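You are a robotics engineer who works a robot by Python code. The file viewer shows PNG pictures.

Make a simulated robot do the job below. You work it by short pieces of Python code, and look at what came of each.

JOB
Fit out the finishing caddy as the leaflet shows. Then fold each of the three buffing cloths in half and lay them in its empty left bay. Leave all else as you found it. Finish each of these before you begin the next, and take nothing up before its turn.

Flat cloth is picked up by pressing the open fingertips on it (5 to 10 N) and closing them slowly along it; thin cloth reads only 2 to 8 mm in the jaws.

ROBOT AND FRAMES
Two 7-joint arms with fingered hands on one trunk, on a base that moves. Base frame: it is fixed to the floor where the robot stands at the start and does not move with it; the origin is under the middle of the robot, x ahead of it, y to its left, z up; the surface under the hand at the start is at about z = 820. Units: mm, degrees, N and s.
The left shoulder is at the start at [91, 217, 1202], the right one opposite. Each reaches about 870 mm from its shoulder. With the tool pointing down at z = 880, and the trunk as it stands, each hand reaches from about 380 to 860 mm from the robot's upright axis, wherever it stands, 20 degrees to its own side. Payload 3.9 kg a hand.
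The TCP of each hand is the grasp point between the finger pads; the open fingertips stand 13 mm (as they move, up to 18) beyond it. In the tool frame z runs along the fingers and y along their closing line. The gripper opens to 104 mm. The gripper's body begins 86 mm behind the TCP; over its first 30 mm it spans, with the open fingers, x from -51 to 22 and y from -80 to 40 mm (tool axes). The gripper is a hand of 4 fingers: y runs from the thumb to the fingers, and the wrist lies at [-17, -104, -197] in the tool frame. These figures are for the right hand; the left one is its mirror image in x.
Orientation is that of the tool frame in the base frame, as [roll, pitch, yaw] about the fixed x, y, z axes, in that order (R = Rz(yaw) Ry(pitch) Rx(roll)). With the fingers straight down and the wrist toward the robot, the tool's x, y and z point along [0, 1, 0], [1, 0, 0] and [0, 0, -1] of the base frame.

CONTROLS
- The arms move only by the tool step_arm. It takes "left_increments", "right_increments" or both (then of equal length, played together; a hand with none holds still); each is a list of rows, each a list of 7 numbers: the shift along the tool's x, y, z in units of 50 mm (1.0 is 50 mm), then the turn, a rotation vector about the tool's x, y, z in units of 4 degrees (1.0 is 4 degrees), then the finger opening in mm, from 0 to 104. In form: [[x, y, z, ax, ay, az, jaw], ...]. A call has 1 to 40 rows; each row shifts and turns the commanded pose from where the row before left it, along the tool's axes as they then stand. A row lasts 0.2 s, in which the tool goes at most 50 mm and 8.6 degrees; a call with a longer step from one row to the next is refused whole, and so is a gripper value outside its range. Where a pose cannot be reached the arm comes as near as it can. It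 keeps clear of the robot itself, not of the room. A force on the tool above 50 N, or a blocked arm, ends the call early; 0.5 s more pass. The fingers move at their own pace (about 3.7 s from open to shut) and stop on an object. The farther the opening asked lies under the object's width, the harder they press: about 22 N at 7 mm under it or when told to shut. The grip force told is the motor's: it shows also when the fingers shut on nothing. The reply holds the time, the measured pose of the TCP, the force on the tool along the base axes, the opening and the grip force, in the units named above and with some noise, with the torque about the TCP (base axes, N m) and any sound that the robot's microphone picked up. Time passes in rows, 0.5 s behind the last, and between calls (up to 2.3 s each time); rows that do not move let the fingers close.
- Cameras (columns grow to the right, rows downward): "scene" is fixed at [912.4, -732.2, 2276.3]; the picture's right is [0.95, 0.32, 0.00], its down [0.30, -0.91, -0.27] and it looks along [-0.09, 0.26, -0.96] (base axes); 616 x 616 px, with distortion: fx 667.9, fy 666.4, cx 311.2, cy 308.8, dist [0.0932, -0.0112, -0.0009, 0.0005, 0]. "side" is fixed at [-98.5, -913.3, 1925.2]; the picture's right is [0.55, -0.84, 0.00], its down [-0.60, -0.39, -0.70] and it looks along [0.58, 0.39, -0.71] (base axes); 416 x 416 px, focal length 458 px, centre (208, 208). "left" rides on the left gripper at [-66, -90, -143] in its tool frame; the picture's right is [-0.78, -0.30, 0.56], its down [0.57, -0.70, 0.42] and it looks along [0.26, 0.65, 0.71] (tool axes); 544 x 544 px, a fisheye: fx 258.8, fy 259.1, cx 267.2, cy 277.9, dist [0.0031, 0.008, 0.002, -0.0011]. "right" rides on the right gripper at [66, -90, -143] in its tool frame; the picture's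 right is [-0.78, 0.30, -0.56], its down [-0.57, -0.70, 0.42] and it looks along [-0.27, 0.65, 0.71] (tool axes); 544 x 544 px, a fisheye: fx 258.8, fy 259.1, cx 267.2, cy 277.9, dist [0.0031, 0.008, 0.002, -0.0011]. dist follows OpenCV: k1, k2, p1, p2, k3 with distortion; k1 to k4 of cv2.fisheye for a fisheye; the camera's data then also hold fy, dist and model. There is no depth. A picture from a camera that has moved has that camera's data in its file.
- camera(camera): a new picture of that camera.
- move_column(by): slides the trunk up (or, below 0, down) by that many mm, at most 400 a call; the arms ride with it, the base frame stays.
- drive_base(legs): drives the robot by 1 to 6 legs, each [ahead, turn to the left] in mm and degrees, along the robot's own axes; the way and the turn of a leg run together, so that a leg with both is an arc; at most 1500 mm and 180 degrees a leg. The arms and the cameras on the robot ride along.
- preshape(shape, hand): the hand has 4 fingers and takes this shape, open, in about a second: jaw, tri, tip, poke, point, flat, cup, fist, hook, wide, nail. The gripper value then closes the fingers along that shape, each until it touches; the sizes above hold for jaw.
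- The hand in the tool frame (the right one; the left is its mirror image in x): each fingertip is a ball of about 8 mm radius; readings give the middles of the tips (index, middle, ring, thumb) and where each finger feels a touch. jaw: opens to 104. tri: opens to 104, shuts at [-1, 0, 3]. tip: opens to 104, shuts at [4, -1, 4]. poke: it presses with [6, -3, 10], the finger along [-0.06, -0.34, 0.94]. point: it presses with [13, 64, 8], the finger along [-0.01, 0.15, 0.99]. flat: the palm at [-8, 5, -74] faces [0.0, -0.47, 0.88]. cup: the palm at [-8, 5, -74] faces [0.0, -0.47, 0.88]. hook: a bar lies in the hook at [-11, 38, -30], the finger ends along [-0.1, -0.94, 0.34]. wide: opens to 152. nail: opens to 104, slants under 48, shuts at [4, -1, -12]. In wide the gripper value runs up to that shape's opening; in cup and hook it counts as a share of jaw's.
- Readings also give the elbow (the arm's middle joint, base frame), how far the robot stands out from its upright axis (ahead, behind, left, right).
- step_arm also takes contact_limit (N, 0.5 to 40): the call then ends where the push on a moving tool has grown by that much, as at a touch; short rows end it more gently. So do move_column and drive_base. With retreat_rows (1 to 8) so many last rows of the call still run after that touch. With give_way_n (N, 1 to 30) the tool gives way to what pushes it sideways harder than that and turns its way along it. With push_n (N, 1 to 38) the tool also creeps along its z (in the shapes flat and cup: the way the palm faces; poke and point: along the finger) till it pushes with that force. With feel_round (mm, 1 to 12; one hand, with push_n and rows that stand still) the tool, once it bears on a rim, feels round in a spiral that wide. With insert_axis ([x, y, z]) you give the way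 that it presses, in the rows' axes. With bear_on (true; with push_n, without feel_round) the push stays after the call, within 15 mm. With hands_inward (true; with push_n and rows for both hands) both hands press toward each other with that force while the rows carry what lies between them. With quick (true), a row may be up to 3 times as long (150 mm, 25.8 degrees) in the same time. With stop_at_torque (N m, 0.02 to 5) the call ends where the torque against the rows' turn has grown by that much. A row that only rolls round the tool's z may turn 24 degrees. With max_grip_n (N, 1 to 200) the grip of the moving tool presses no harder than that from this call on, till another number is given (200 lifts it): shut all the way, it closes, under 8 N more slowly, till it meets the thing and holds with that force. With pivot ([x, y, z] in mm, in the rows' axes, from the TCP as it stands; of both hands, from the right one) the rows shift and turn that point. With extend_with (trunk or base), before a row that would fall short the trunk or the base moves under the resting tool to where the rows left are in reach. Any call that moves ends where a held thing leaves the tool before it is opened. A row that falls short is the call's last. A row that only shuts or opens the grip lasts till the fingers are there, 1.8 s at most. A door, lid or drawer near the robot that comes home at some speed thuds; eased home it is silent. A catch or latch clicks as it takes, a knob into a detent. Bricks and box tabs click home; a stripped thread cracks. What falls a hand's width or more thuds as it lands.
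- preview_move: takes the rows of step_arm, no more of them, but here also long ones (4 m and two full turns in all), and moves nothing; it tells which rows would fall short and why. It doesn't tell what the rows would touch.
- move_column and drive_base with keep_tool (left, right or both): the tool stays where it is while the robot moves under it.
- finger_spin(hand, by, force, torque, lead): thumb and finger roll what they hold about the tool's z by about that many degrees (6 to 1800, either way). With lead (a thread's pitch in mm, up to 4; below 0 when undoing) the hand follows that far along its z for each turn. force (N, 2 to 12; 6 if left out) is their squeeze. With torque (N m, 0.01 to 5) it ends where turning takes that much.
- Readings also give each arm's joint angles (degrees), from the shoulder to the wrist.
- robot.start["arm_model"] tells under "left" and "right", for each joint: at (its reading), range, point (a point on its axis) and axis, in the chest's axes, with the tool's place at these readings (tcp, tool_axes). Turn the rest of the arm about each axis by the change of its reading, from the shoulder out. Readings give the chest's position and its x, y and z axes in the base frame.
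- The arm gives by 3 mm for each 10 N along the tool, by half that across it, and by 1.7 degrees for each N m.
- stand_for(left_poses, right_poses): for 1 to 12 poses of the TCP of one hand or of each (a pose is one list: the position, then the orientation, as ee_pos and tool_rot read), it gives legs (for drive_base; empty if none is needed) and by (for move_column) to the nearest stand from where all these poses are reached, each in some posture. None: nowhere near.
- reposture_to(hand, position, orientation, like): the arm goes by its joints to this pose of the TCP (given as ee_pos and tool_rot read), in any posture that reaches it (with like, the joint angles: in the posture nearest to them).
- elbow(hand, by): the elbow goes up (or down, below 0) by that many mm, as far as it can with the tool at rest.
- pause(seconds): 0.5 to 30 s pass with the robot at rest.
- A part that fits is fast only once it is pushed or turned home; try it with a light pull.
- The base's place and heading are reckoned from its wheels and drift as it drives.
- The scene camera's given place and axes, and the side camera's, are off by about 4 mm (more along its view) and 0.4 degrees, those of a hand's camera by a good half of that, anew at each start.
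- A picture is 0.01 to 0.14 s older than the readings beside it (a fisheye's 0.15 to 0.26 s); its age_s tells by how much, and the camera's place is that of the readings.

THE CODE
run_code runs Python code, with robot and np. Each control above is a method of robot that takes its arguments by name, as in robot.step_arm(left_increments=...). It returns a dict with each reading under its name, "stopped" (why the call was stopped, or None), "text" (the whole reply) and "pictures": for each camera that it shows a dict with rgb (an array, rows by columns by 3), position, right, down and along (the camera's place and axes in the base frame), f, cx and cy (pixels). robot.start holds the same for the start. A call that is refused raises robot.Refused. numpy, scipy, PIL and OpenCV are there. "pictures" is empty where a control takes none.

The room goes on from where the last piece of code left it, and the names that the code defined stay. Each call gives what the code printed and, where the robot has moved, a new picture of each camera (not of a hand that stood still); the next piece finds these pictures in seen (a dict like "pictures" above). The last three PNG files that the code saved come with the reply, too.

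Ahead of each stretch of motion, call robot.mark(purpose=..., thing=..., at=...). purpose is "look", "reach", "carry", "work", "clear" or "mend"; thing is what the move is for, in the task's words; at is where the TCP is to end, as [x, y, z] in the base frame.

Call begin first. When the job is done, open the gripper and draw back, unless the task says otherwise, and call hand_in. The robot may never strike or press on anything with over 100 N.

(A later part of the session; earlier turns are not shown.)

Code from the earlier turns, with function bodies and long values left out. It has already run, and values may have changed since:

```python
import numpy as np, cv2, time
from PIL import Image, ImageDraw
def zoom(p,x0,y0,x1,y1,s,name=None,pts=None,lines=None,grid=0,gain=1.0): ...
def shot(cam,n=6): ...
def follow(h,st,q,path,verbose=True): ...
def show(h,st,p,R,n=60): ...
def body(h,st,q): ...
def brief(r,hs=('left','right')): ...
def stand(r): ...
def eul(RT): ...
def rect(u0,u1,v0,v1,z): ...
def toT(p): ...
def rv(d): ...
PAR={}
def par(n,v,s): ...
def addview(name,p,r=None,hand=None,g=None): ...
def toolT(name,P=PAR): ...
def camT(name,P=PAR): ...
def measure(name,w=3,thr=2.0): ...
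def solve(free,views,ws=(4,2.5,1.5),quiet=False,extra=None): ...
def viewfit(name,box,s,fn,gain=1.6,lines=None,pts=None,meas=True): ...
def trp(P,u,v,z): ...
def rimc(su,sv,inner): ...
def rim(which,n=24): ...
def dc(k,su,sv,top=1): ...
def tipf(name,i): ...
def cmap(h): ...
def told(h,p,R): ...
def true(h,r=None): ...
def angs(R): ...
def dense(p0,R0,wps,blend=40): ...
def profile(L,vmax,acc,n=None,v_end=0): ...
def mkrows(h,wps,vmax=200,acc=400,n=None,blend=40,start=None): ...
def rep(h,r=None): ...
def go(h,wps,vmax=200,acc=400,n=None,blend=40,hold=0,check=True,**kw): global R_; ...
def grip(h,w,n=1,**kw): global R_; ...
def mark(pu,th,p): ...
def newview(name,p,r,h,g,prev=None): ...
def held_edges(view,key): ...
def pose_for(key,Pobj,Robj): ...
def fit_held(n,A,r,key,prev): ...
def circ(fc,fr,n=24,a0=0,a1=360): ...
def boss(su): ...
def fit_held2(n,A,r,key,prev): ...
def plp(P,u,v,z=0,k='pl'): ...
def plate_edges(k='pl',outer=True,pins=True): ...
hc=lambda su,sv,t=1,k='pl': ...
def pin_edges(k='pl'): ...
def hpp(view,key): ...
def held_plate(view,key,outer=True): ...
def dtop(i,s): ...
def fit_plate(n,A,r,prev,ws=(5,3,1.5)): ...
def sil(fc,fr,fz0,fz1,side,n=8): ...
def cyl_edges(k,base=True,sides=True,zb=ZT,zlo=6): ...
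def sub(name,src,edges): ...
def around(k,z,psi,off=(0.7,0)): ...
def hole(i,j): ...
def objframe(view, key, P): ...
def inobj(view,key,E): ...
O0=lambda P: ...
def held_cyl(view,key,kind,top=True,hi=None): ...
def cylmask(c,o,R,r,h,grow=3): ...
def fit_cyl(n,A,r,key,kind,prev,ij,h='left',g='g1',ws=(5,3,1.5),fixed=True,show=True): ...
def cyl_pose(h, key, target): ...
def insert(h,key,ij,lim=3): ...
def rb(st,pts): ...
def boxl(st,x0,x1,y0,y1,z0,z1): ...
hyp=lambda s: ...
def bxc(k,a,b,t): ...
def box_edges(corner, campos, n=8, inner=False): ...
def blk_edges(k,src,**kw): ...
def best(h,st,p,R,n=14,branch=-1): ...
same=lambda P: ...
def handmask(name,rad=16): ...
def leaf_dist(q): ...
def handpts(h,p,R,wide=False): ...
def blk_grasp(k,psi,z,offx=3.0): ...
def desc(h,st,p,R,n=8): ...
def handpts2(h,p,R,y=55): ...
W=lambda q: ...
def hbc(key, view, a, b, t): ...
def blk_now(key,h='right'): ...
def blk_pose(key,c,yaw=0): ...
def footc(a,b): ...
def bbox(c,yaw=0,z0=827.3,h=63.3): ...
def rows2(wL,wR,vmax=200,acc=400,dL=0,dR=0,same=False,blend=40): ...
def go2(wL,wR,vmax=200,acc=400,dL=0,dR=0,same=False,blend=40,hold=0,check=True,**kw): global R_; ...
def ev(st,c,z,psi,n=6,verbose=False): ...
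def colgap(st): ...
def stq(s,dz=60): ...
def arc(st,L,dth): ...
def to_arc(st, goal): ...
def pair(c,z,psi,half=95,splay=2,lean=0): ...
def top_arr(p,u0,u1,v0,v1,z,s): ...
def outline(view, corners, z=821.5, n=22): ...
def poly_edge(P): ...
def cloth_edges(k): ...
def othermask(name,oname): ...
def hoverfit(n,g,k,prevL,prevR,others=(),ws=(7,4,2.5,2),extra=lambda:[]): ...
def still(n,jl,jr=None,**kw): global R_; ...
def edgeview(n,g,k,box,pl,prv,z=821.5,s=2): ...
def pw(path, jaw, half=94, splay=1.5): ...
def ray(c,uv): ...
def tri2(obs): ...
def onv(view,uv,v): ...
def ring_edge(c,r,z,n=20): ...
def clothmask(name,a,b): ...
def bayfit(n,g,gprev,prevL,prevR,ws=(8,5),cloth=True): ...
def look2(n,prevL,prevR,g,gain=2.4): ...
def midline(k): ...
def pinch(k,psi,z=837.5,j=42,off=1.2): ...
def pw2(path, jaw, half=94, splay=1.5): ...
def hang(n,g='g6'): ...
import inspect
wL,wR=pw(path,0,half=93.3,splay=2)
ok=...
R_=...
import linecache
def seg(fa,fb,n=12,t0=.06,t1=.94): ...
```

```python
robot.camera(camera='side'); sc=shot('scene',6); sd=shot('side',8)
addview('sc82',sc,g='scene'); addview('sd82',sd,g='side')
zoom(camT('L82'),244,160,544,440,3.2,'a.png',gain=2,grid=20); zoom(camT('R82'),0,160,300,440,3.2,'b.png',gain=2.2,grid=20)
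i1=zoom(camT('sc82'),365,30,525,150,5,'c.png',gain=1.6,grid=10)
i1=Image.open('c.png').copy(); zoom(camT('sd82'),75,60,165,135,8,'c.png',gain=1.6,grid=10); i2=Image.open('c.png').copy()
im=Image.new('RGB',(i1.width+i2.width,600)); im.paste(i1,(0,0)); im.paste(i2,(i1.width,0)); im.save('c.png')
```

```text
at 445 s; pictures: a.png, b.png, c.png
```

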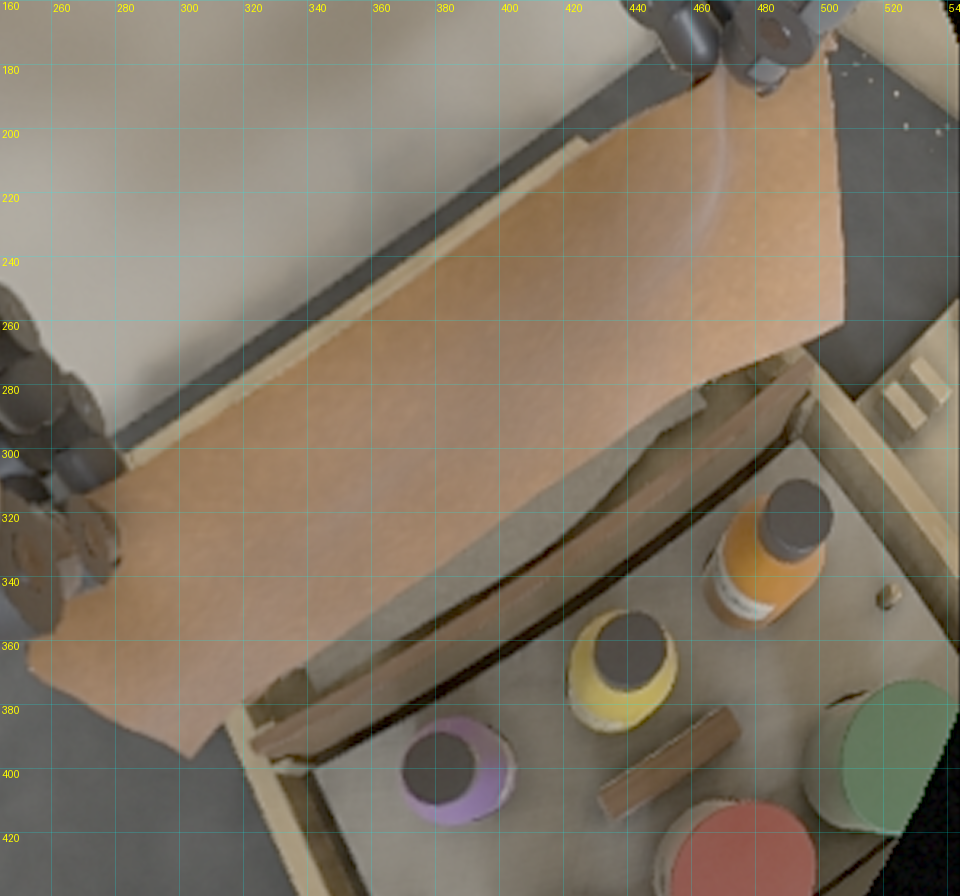

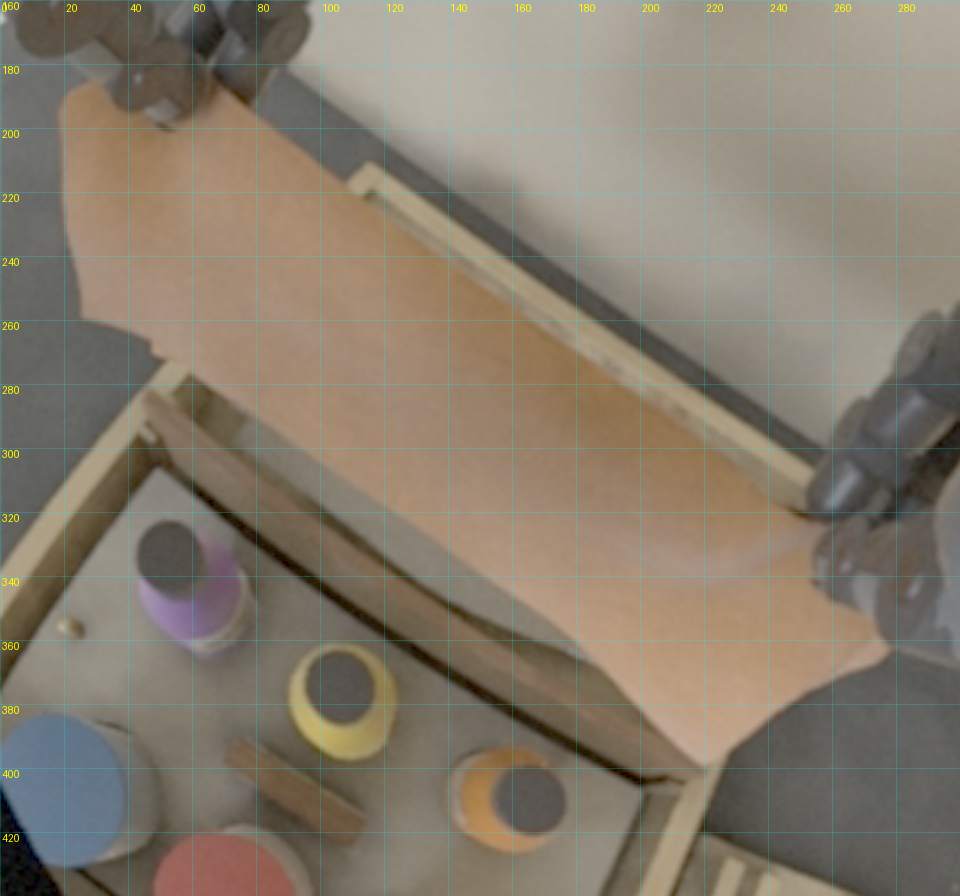

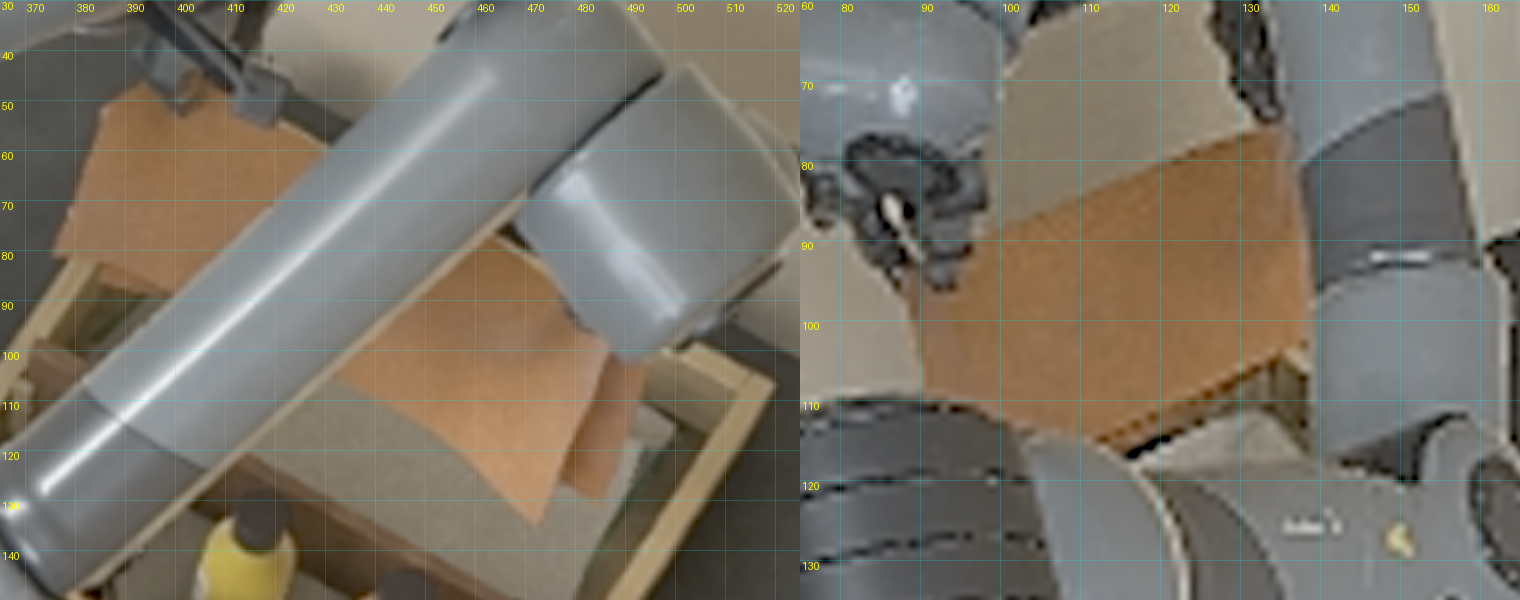

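```python
print('t',R_['t']); 
for h in ('left','right'): print(h,true(h)[0].round(1),angs(true(h)[1]).round(2))
print('thumb-side far corner',tri2([('L82',(508,260.5)),('R82',(220,399.5))]),tri2([('L82',(508,260.5)),('R82',(220,399.5)),('sc82',(472.3,135))]))
print('thumb-side near corner',tri2([('L82',(303.5,396.5)),('R82',(25.5,259))]),tri2([('L82',(303.5,396.5)),('R82',(25.5,259)),('sc82',(375.3,81))]))
o=camT('sc82')['position']; r=np.array(ray(camT('sc82'),(485,130.5))).ravel()[-3:]
for z in (970,978,986): print('finger-side far corner if z',z,(o+r*(z-o[2])/r[2]).round(0))
ks=sorted([k for k in linecache.cache if k.startswith('code')],key=lambda s:int(s[4:]))
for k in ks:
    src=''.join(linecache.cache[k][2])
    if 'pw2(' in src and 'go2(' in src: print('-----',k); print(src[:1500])
```

```text
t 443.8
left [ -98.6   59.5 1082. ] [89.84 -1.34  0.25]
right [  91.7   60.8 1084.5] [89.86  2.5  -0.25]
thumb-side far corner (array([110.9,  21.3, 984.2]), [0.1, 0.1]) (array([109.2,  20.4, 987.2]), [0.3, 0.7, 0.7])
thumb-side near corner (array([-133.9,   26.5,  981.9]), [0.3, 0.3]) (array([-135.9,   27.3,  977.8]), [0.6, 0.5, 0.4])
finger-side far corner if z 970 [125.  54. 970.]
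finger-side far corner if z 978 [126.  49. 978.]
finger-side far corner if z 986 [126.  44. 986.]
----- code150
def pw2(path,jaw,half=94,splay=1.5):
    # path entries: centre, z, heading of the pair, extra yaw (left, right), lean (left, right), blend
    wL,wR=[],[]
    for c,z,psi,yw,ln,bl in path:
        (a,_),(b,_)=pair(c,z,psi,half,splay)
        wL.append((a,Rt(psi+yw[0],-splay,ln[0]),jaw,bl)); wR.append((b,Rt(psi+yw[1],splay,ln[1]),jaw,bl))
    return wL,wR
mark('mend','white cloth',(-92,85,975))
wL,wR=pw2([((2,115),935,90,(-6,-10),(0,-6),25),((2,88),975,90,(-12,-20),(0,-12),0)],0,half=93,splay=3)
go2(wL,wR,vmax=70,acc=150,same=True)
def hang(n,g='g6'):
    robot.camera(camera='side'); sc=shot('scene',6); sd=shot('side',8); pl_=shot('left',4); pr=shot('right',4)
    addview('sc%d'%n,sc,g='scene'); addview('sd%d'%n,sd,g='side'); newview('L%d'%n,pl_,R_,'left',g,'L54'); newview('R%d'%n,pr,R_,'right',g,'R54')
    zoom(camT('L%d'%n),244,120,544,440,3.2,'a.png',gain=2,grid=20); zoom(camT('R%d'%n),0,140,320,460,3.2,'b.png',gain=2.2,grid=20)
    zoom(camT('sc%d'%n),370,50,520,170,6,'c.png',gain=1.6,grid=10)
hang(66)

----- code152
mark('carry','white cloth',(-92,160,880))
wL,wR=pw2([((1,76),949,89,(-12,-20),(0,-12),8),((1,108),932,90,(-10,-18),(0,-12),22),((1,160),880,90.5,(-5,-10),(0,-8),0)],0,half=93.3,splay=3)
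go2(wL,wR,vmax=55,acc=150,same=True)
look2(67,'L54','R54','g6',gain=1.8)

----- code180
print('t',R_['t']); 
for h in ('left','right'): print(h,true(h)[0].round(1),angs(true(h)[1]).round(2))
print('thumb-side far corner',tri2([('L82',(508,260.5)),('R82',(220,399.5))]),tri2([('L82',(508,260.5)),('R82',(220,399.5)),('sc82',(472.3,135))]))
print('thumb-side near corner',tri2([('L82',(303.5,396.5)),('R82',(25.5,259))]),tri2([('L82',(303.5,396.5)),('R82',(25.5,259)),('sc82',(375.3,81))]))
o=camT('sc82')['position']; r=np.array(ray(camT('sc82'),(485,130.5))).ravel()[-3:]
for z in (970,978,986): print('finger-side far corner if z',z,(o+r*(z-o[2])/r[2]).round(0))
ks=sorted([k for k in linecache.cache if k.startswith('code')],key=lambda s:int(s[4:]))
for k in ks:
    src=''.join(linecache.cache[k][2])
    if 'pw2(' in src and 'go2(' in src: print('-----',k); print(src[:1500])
at 445 s; pictures: none, as the robot has not moved
```

```python
mark('carry','orange cloth',(-91,160,882))
wL,wR=pw2([((2,88),1040,90,(-2,-3),(0,-2),25),((4,92),982,90,(-5,-8),(0,-5),0)],0,half=94.8,splay=2.5)
go2(wL,wR,vmax=70,acc=150,same=True)
hang(83,'g8')
```

```text
11 rows
t 447.2 left T [-91.5  92.4 982.3] ang [85.25 -2.36 -0.23] F [ 1.  -0.6  0.2] M [0.05 0.03 0.  ] w 5.5 gf 21.4 | stopped: None
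    q [94.4, 11.1, -94.9, 81.7, 63.0, -87.9, 128.6] elbow [-445.  114. 1269.] chest z 1246.6
    >> left joints allow a turn about the tool's z of: [90.0, -40.0]
    >> right joints allow a turn about the tool's z of: [10.0, -60.0]
t 447.2 right T [ 98.2  91.8 982.5] ang [82.05  2.49 -4.77] F [-0.1 -0.  -0.2] M [0.02 0.09 0.05] w 1.9 gf 22.4 | stopped: None
    q [34.9, 29.3, -1.8, 82.6, 47.7, -77.0, -19.2] elbow [-122. -279. 1063.] chest z 1246.6
    >> left joints allow a turn about the tool's z of: [90.0, -40.0]
    >> right joints allow a turn about the tool's z of: [10.0, -60.0]
at 448 s; pictures: scene, right, left, side, a.png, b.png, c.png
```

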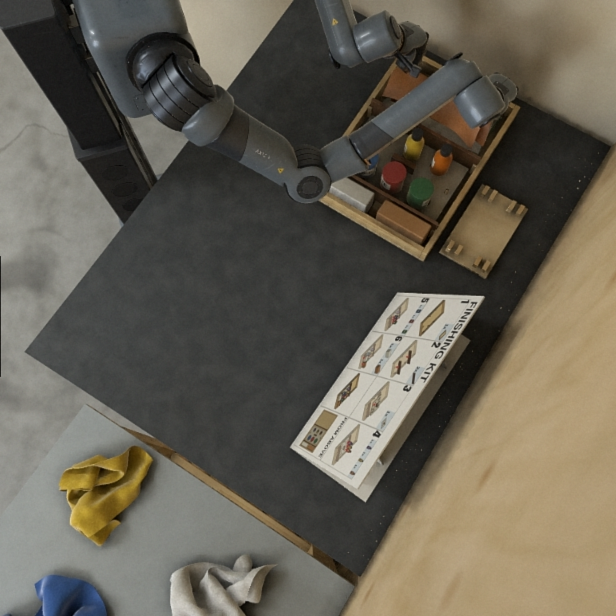

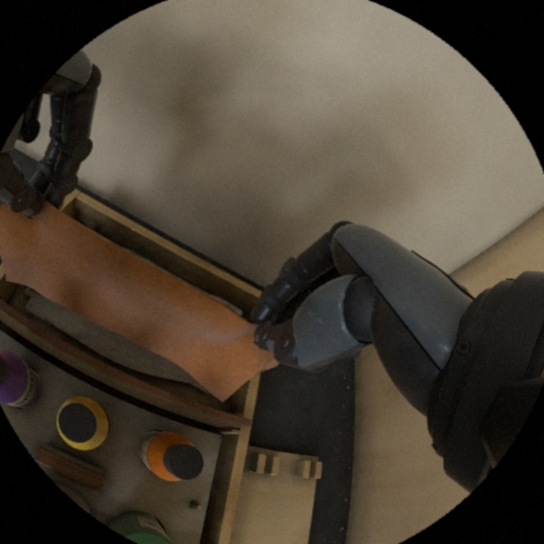

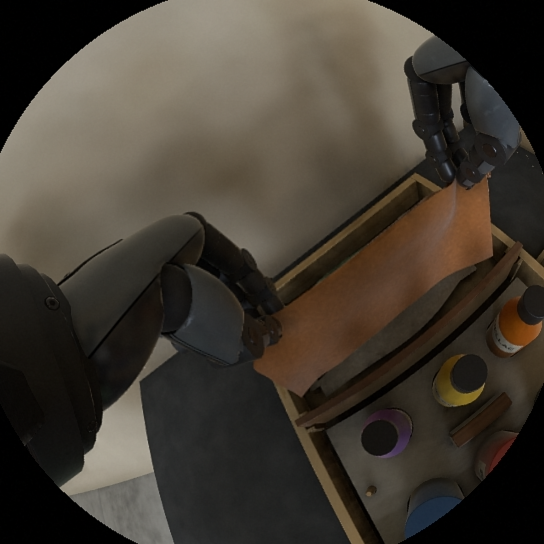

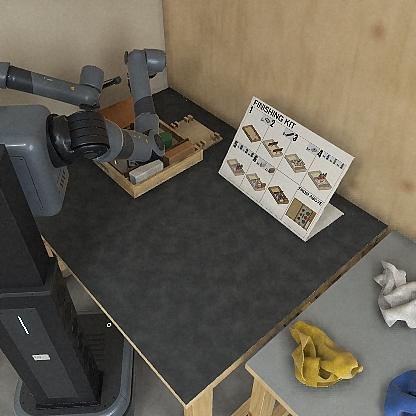

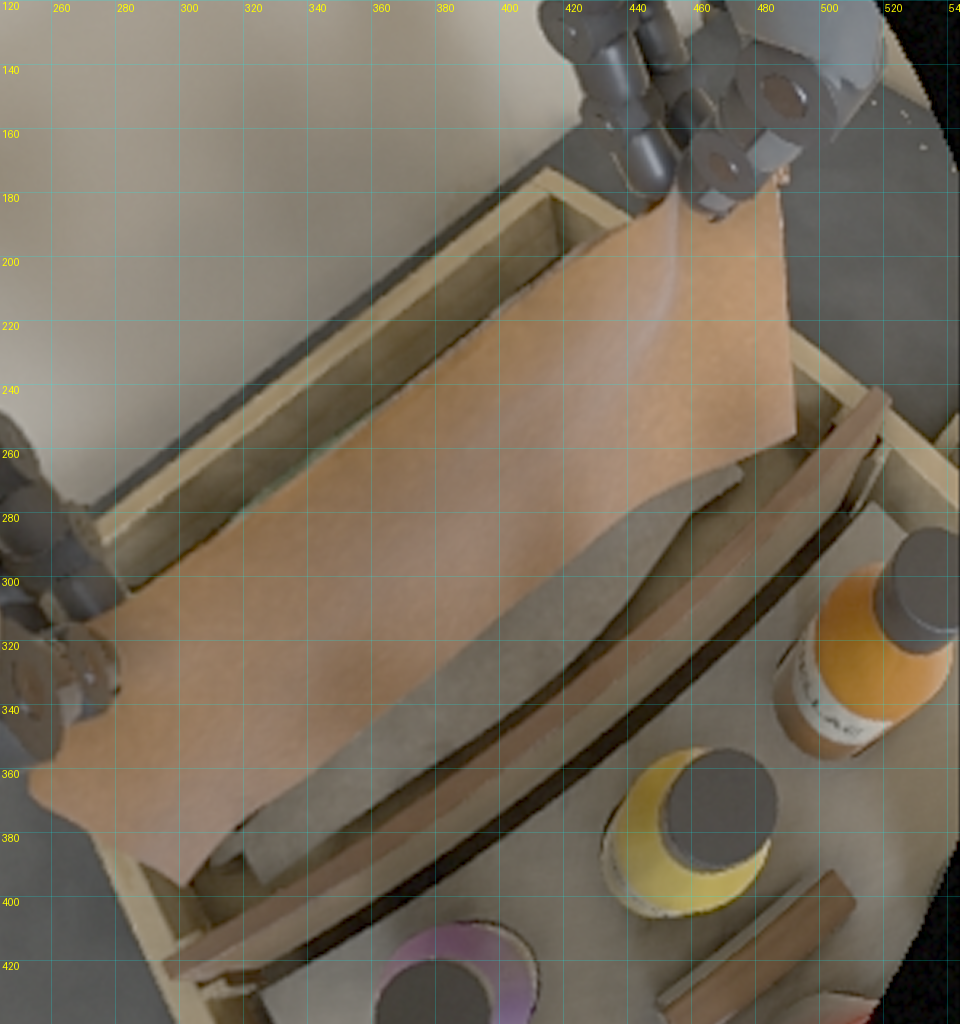

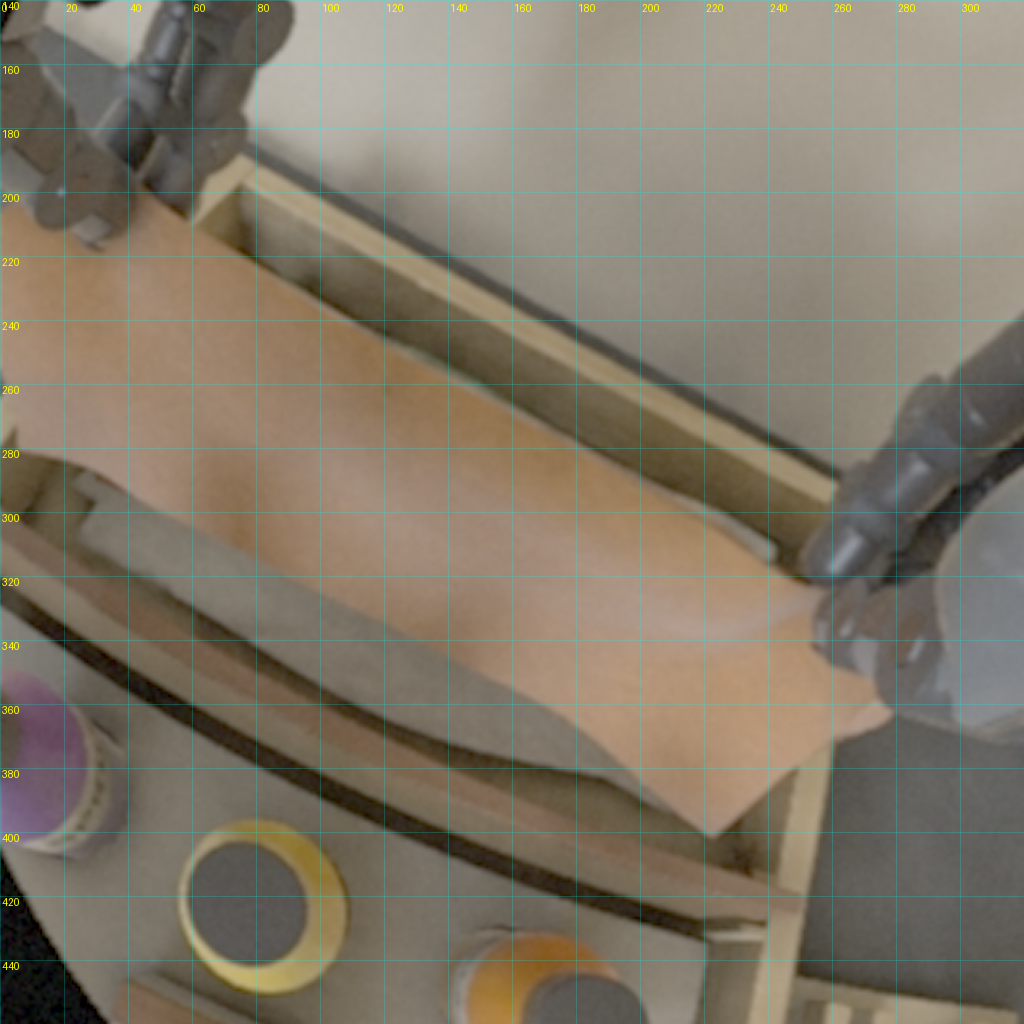

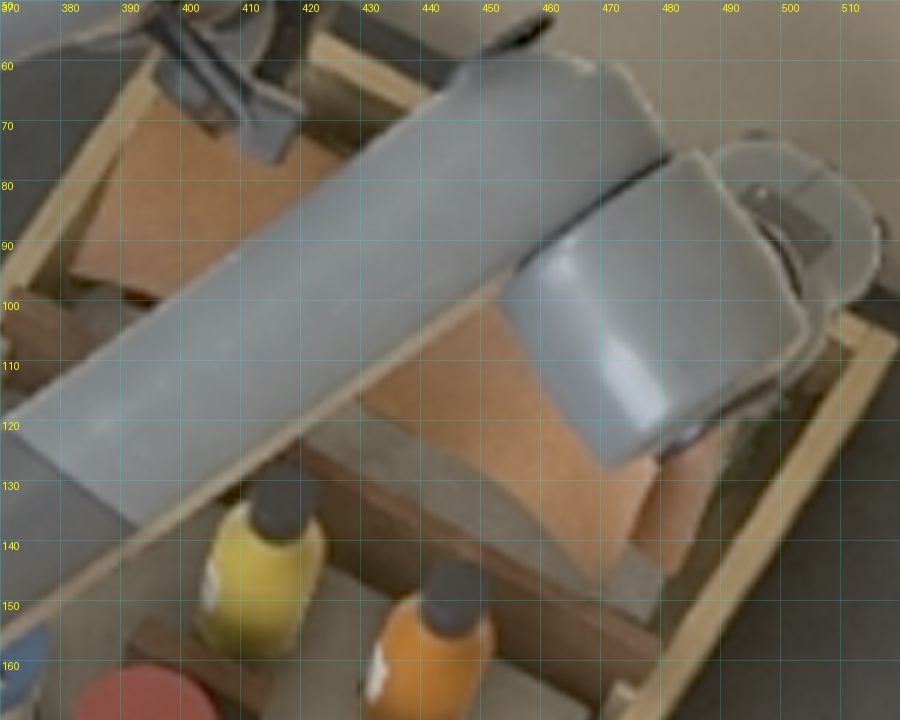

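```python
far=tri2([('L83',(492.5,255)),('R83',(222,401))]); near=tri2([('L83',(302,397)),('sc83',(381.5,95.5))]); print(far,near)
assert far[0][1]>44 and near[0][1]>44
wL,wR=pw2([((4,86),968,90,(-5,-8),(0,-5),10),((4,77),949,89.5,(-6,-10),(0,-7),8),((3,108),932,90,(-6,-10),(0,-9),22),((3,158),882,90.3,(-4,-7),(0,-7),0)],0,half=94.8,splay=2.5)
go2(wL,wR,vmax=55,acc=150,same=True)
look2(84,'L54','R54','g8',gain=1.9)
```

```text
(array([114. ,  55.7, 881.4]), [0.1, 0.1]) (array([-130.6,   66.3,  874.4]), [0.8, 0.8])
15 rows
t 451.0 left T [-91.1 157.3 882.4] ang [86.05 -2.56 -0.03] F [-0.  -0.7  0.2] M [ 0.06  0.01 -0.01] w 5.5 gf 22.2 | stopped: None
    q [84.8, 7.7, -102.9, 67.1, 57.1, -75.6, 125.3] elbow [-449.  109. 1211.] chest z 1246.6
    >> left joints allow a turn about the tool's z of: [130.0, -30.0]
    >> right joints allow a turn about the tool's z of: [10.0, -20.0]
t 451.0 right T [ 97.5 158.8 882.6] ang [83.46  2.59 -7.48] F [ 0.4 -0.1 -0.2] M [0.03 0.06 0.03] w 1.9 gf 21.6 | stopped: None
    q [41.8, 22.0, -7.1, 58.0, 48.4, -58.8, -30.2] elbow [-138. -228. 1071.] chest z 1246.6
    >> left joints allow a turn about the tool's z of: [130.0, -30.0]
    >> right joints allow a turn about the tool's z of: [10.0, -20.0]
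at 451 s; pictures: scene, right, left, side, b.png, c.png, a.png
```

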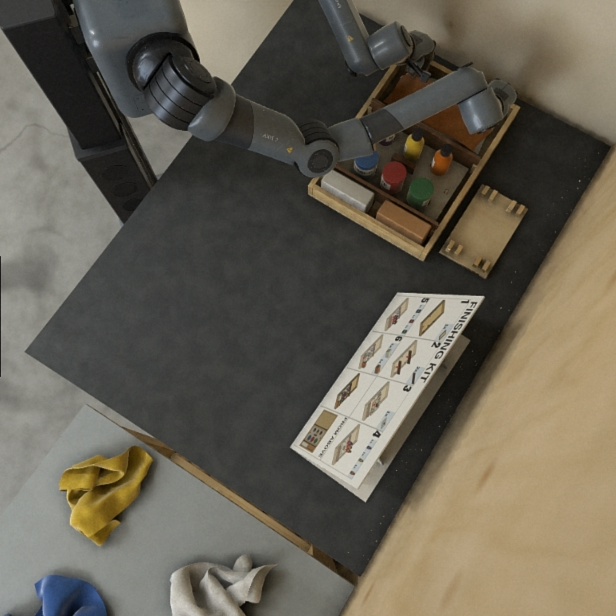

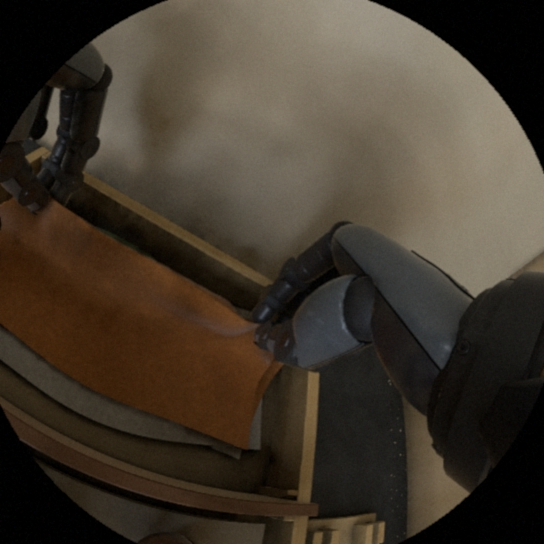

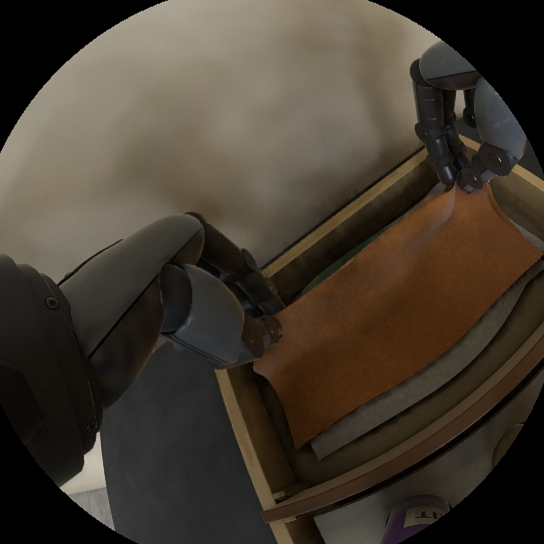

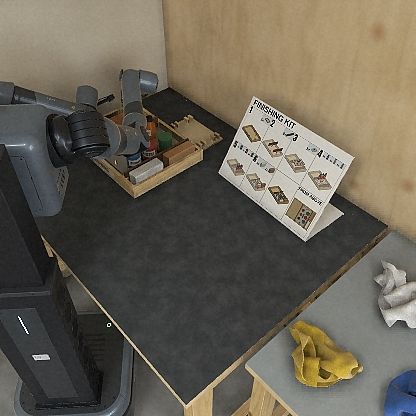

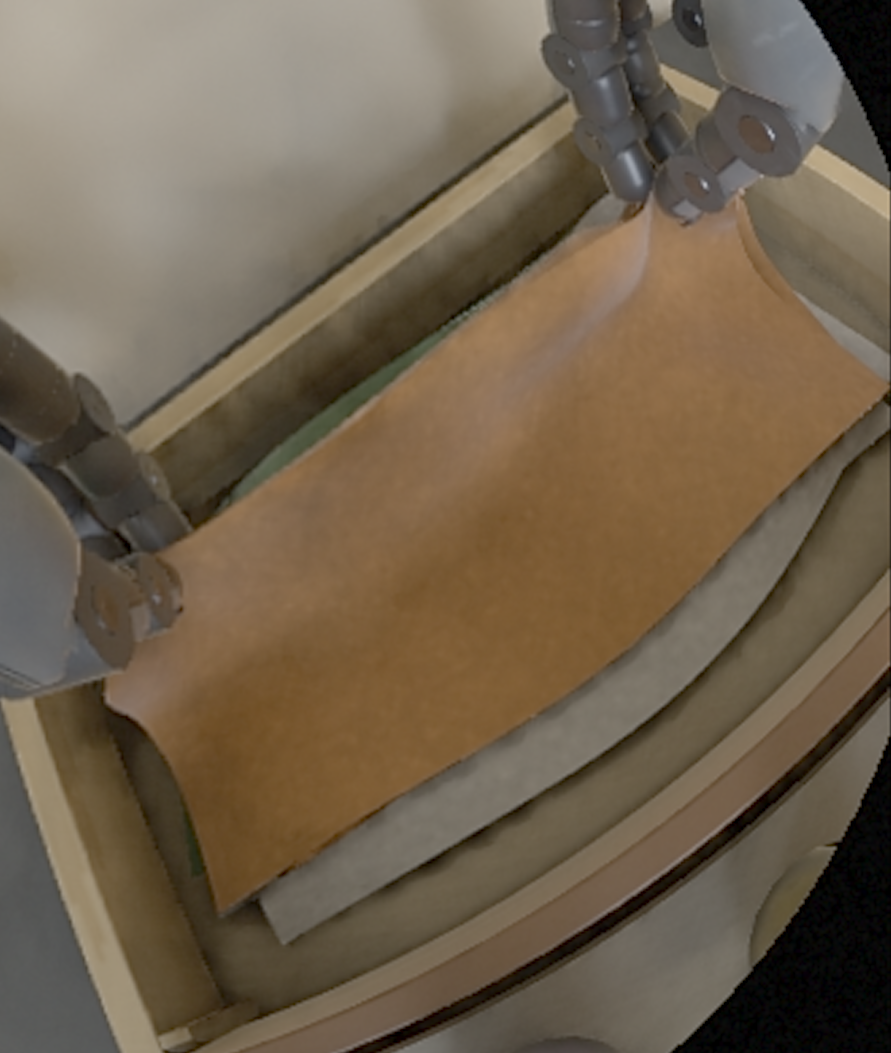

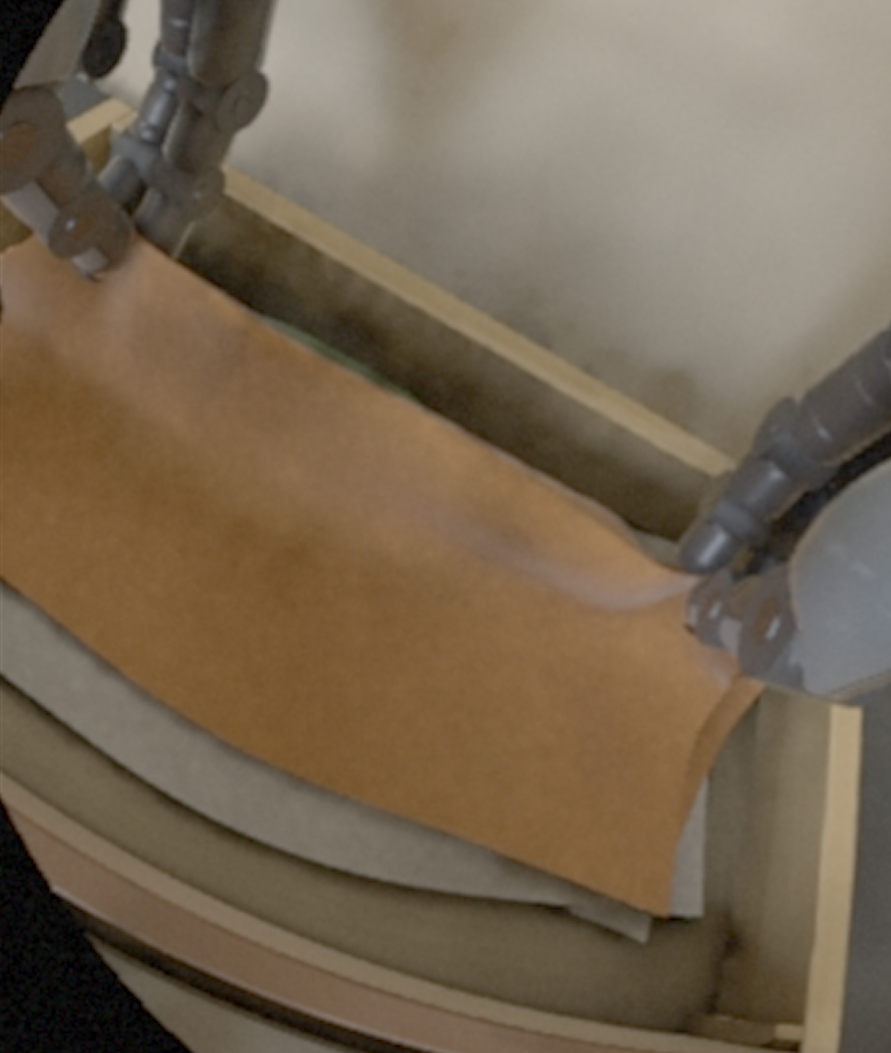

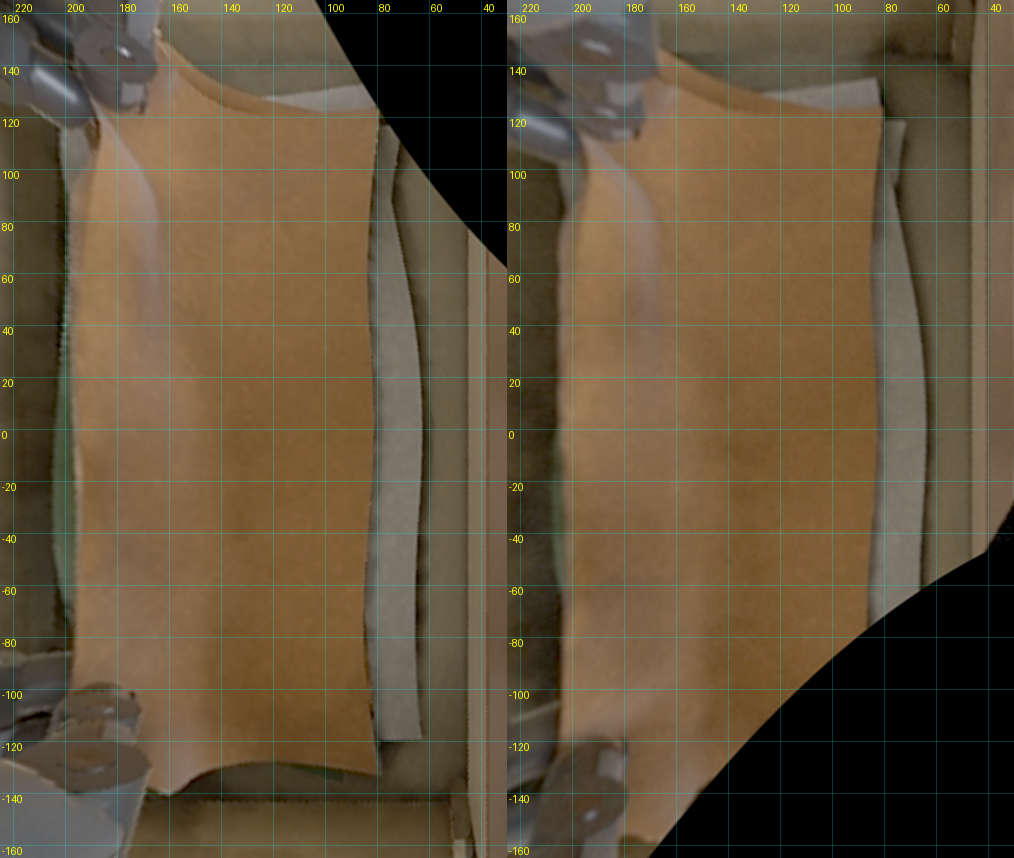

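```python
pr=shot('right',12); pl_=shot('left',12); sc=shot('scene',10)
newview('L84',pl_,R_,'left','g8','L54'); newview('R84',pr,R_,'right','g8','R54'); addview('sc84',sc,g='scene')
zoom(camT('R84'),190,340,310,470,7.5,'a.png',gain=3.2,grid=20)
zoom(camT('L84'),245,345,385,475,7,'b.png',gain=2.8,grid=20)
zoom(camT('sc84'),370,50,520,170,6,'c.png',gain=2.2,grid=10)
```

```text
at 451 s; pictures: a.png, b.png, c.png
```

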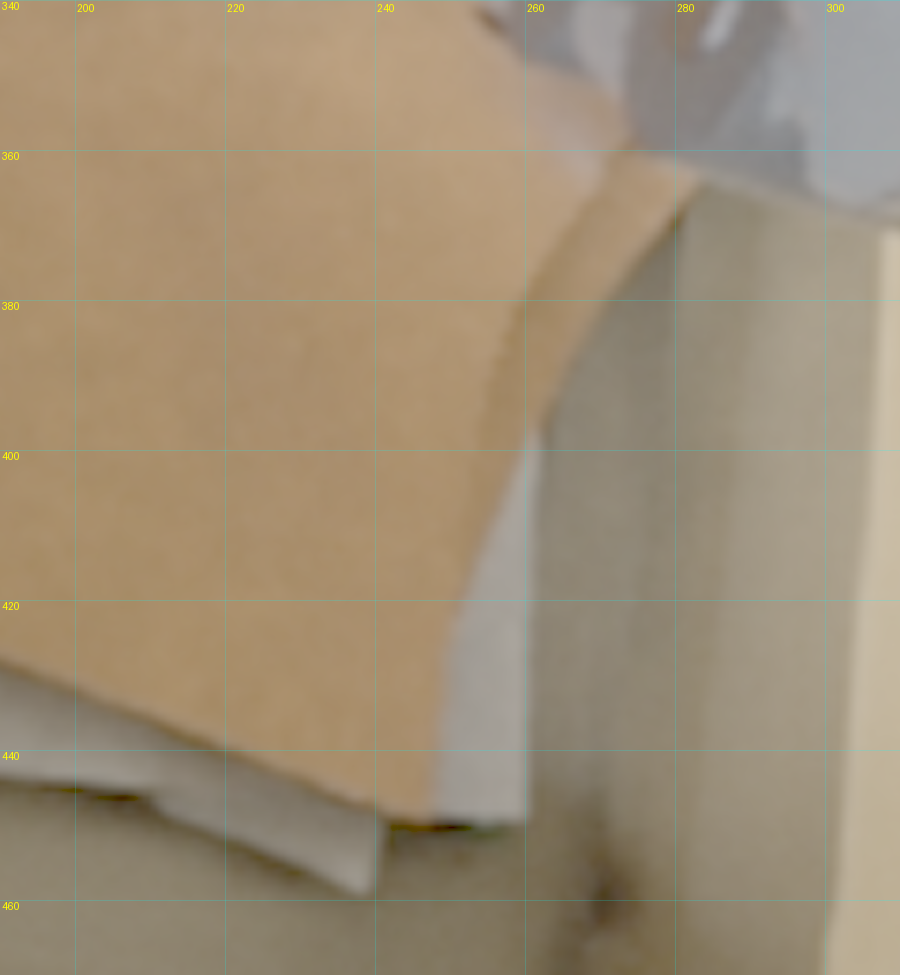

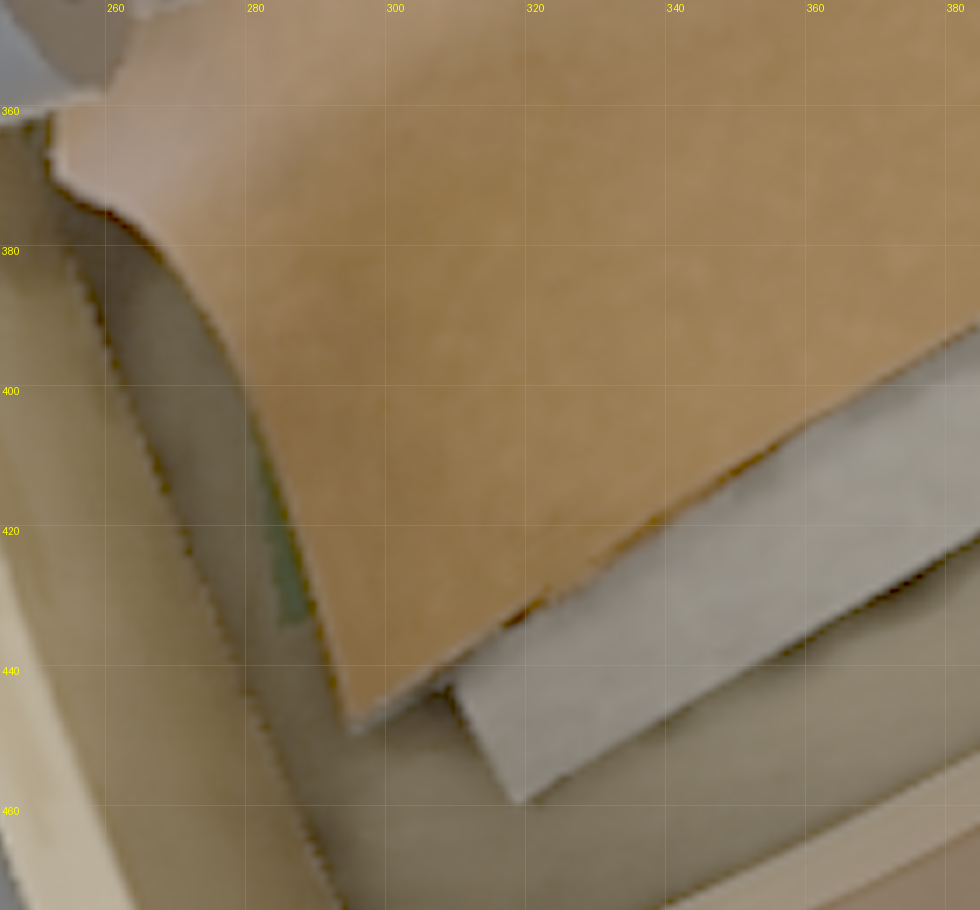

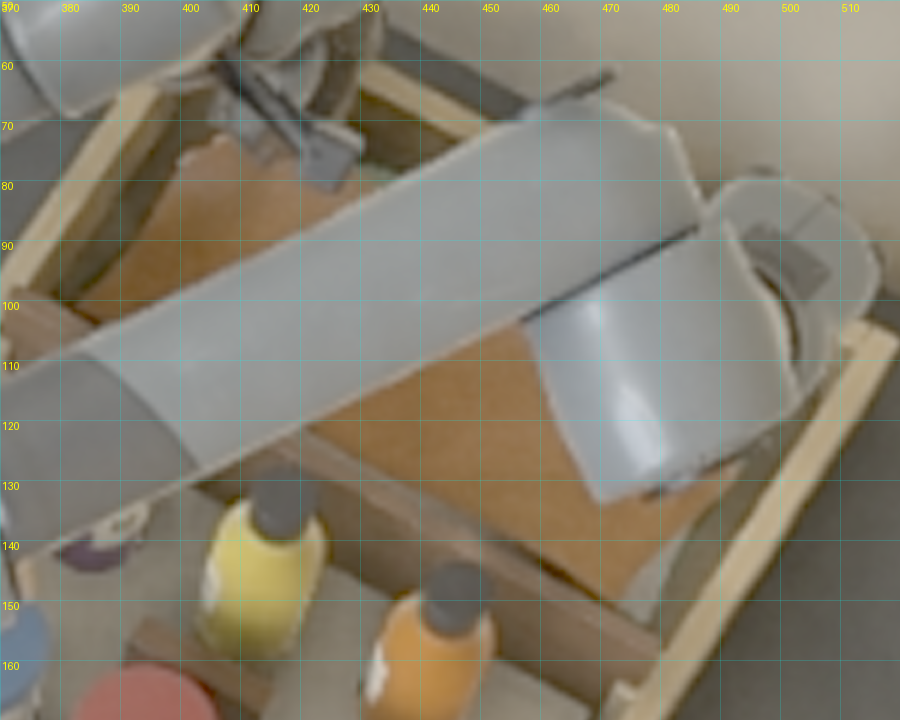

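```python
pL,RL=true('left'); pR,RR=true('right')
mark('clear','orange cloth',pL+[0,-25,110])
still(0,[14,26,26])
wL=[(pL+[0,0,42],RL,26,20),(pL+[0,-35,112],RL,26)]; wR=[(pR+[0,0,42],RR,26,20),(pR+[0,-35,112],RR,26)]
go2(wL,wR,vmax=90,acc=200,same=True)
look2(85,'L54','R54','g8',gain=1.9)
```

```text
t 452.9 left T [-91.1 156.9 882.6] ang [86.05 -2.66 -0.03] F [-0.  -0.7  0.4] M [0.05 0.02 0.01] w 24.4 gf 0.1 | stopped: None
    q [84.8, 7.7, -102.9, 67.1, 57.1, -75.6, 125.4] elbow [-449.  109. 1211.] chest z 1246.6
    >> left_mean force: [-0.29, -0.7, 0.29]
    >> right_mean force: [0.5, -0.2, -0.2]
    >> left joints allow a turn about the tool's z of: [130.0, -30.0]
    >> right joints allow a turn about the tool's z of: [10.0, -20.0]
t 452.9 right T [ 97.4 158.6 882.7] ang [83.46  2.59 -7.58] F [ 0.6 -0.  -0.2] M [0.02 0.07 0.06] w 26.6 gf 0.0 | stopped: None
    q [41.7, 22.0, -7.1, 58.1, 48.4, -58.8, -30.2] elbow [-138. -228. 1071.] chest z 1246.6
    >> left_mean force: [-0.29, -0.7, 0.29]
    >> right_mean force: [0.5, -0.2, -0.2]
    >> left joints allow a turn about the tool's z of: [130.0, -30.0]
    >> right joints allow a turn about the tool's z of: [10.0, -20.0]
[[-8.5, 20.5, 3.7], [10.6, 21.2, 4.0], [30.0, -6.4, -54.3], [-0.1, -20.5, 2.8]] [[8.9, 21.6, 4.5], [-10.4, 20.5, 4.4], [-30.0, -6.2, -54.7], [0.0, -20.8, 2.6]]
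9 rows
t 455.3 left T [-90.6 122.4 994.2] ang [86.15 -2.66 -0.03] F [-0.1 -0.5  0.1] M [0.05 0.   0.  ] w 24.4 gf 0.0 | stopped: None
    q [95.3, 13.9, -95.0, 80.7, 64.2, -86.2, 126.1] elbow [-453.  122. 1276.] chest z 1245.6
    >> left joints allow a turn about the tool's z of: [90.0, -40.0]
    >> right joints allow a turn about the tool's z of: [10.0, -50.0]
t 455.3 right T [ 97.7 124.5 994.9] ang [83.46  2.59 -7.48] F [ 0.7  0.2 -0.8] M [0.05 0.08 0.05] w 26.6 gf 0.1 | stopped: None
    q [39.4, 27.9, -2.9, 77.8, 48.5, -74.3, -20.7] elbow [-120. -256. 1074.] chest z 1245.6
    >> left joints allow a turn about the tool's z of: [90.0, -40.0]
    >> right joints allow a turn about the tool's z of: [10.0, -50.0]
at 455 s; pictures: scene, right, left, side, b.png, c.png, a.png
```

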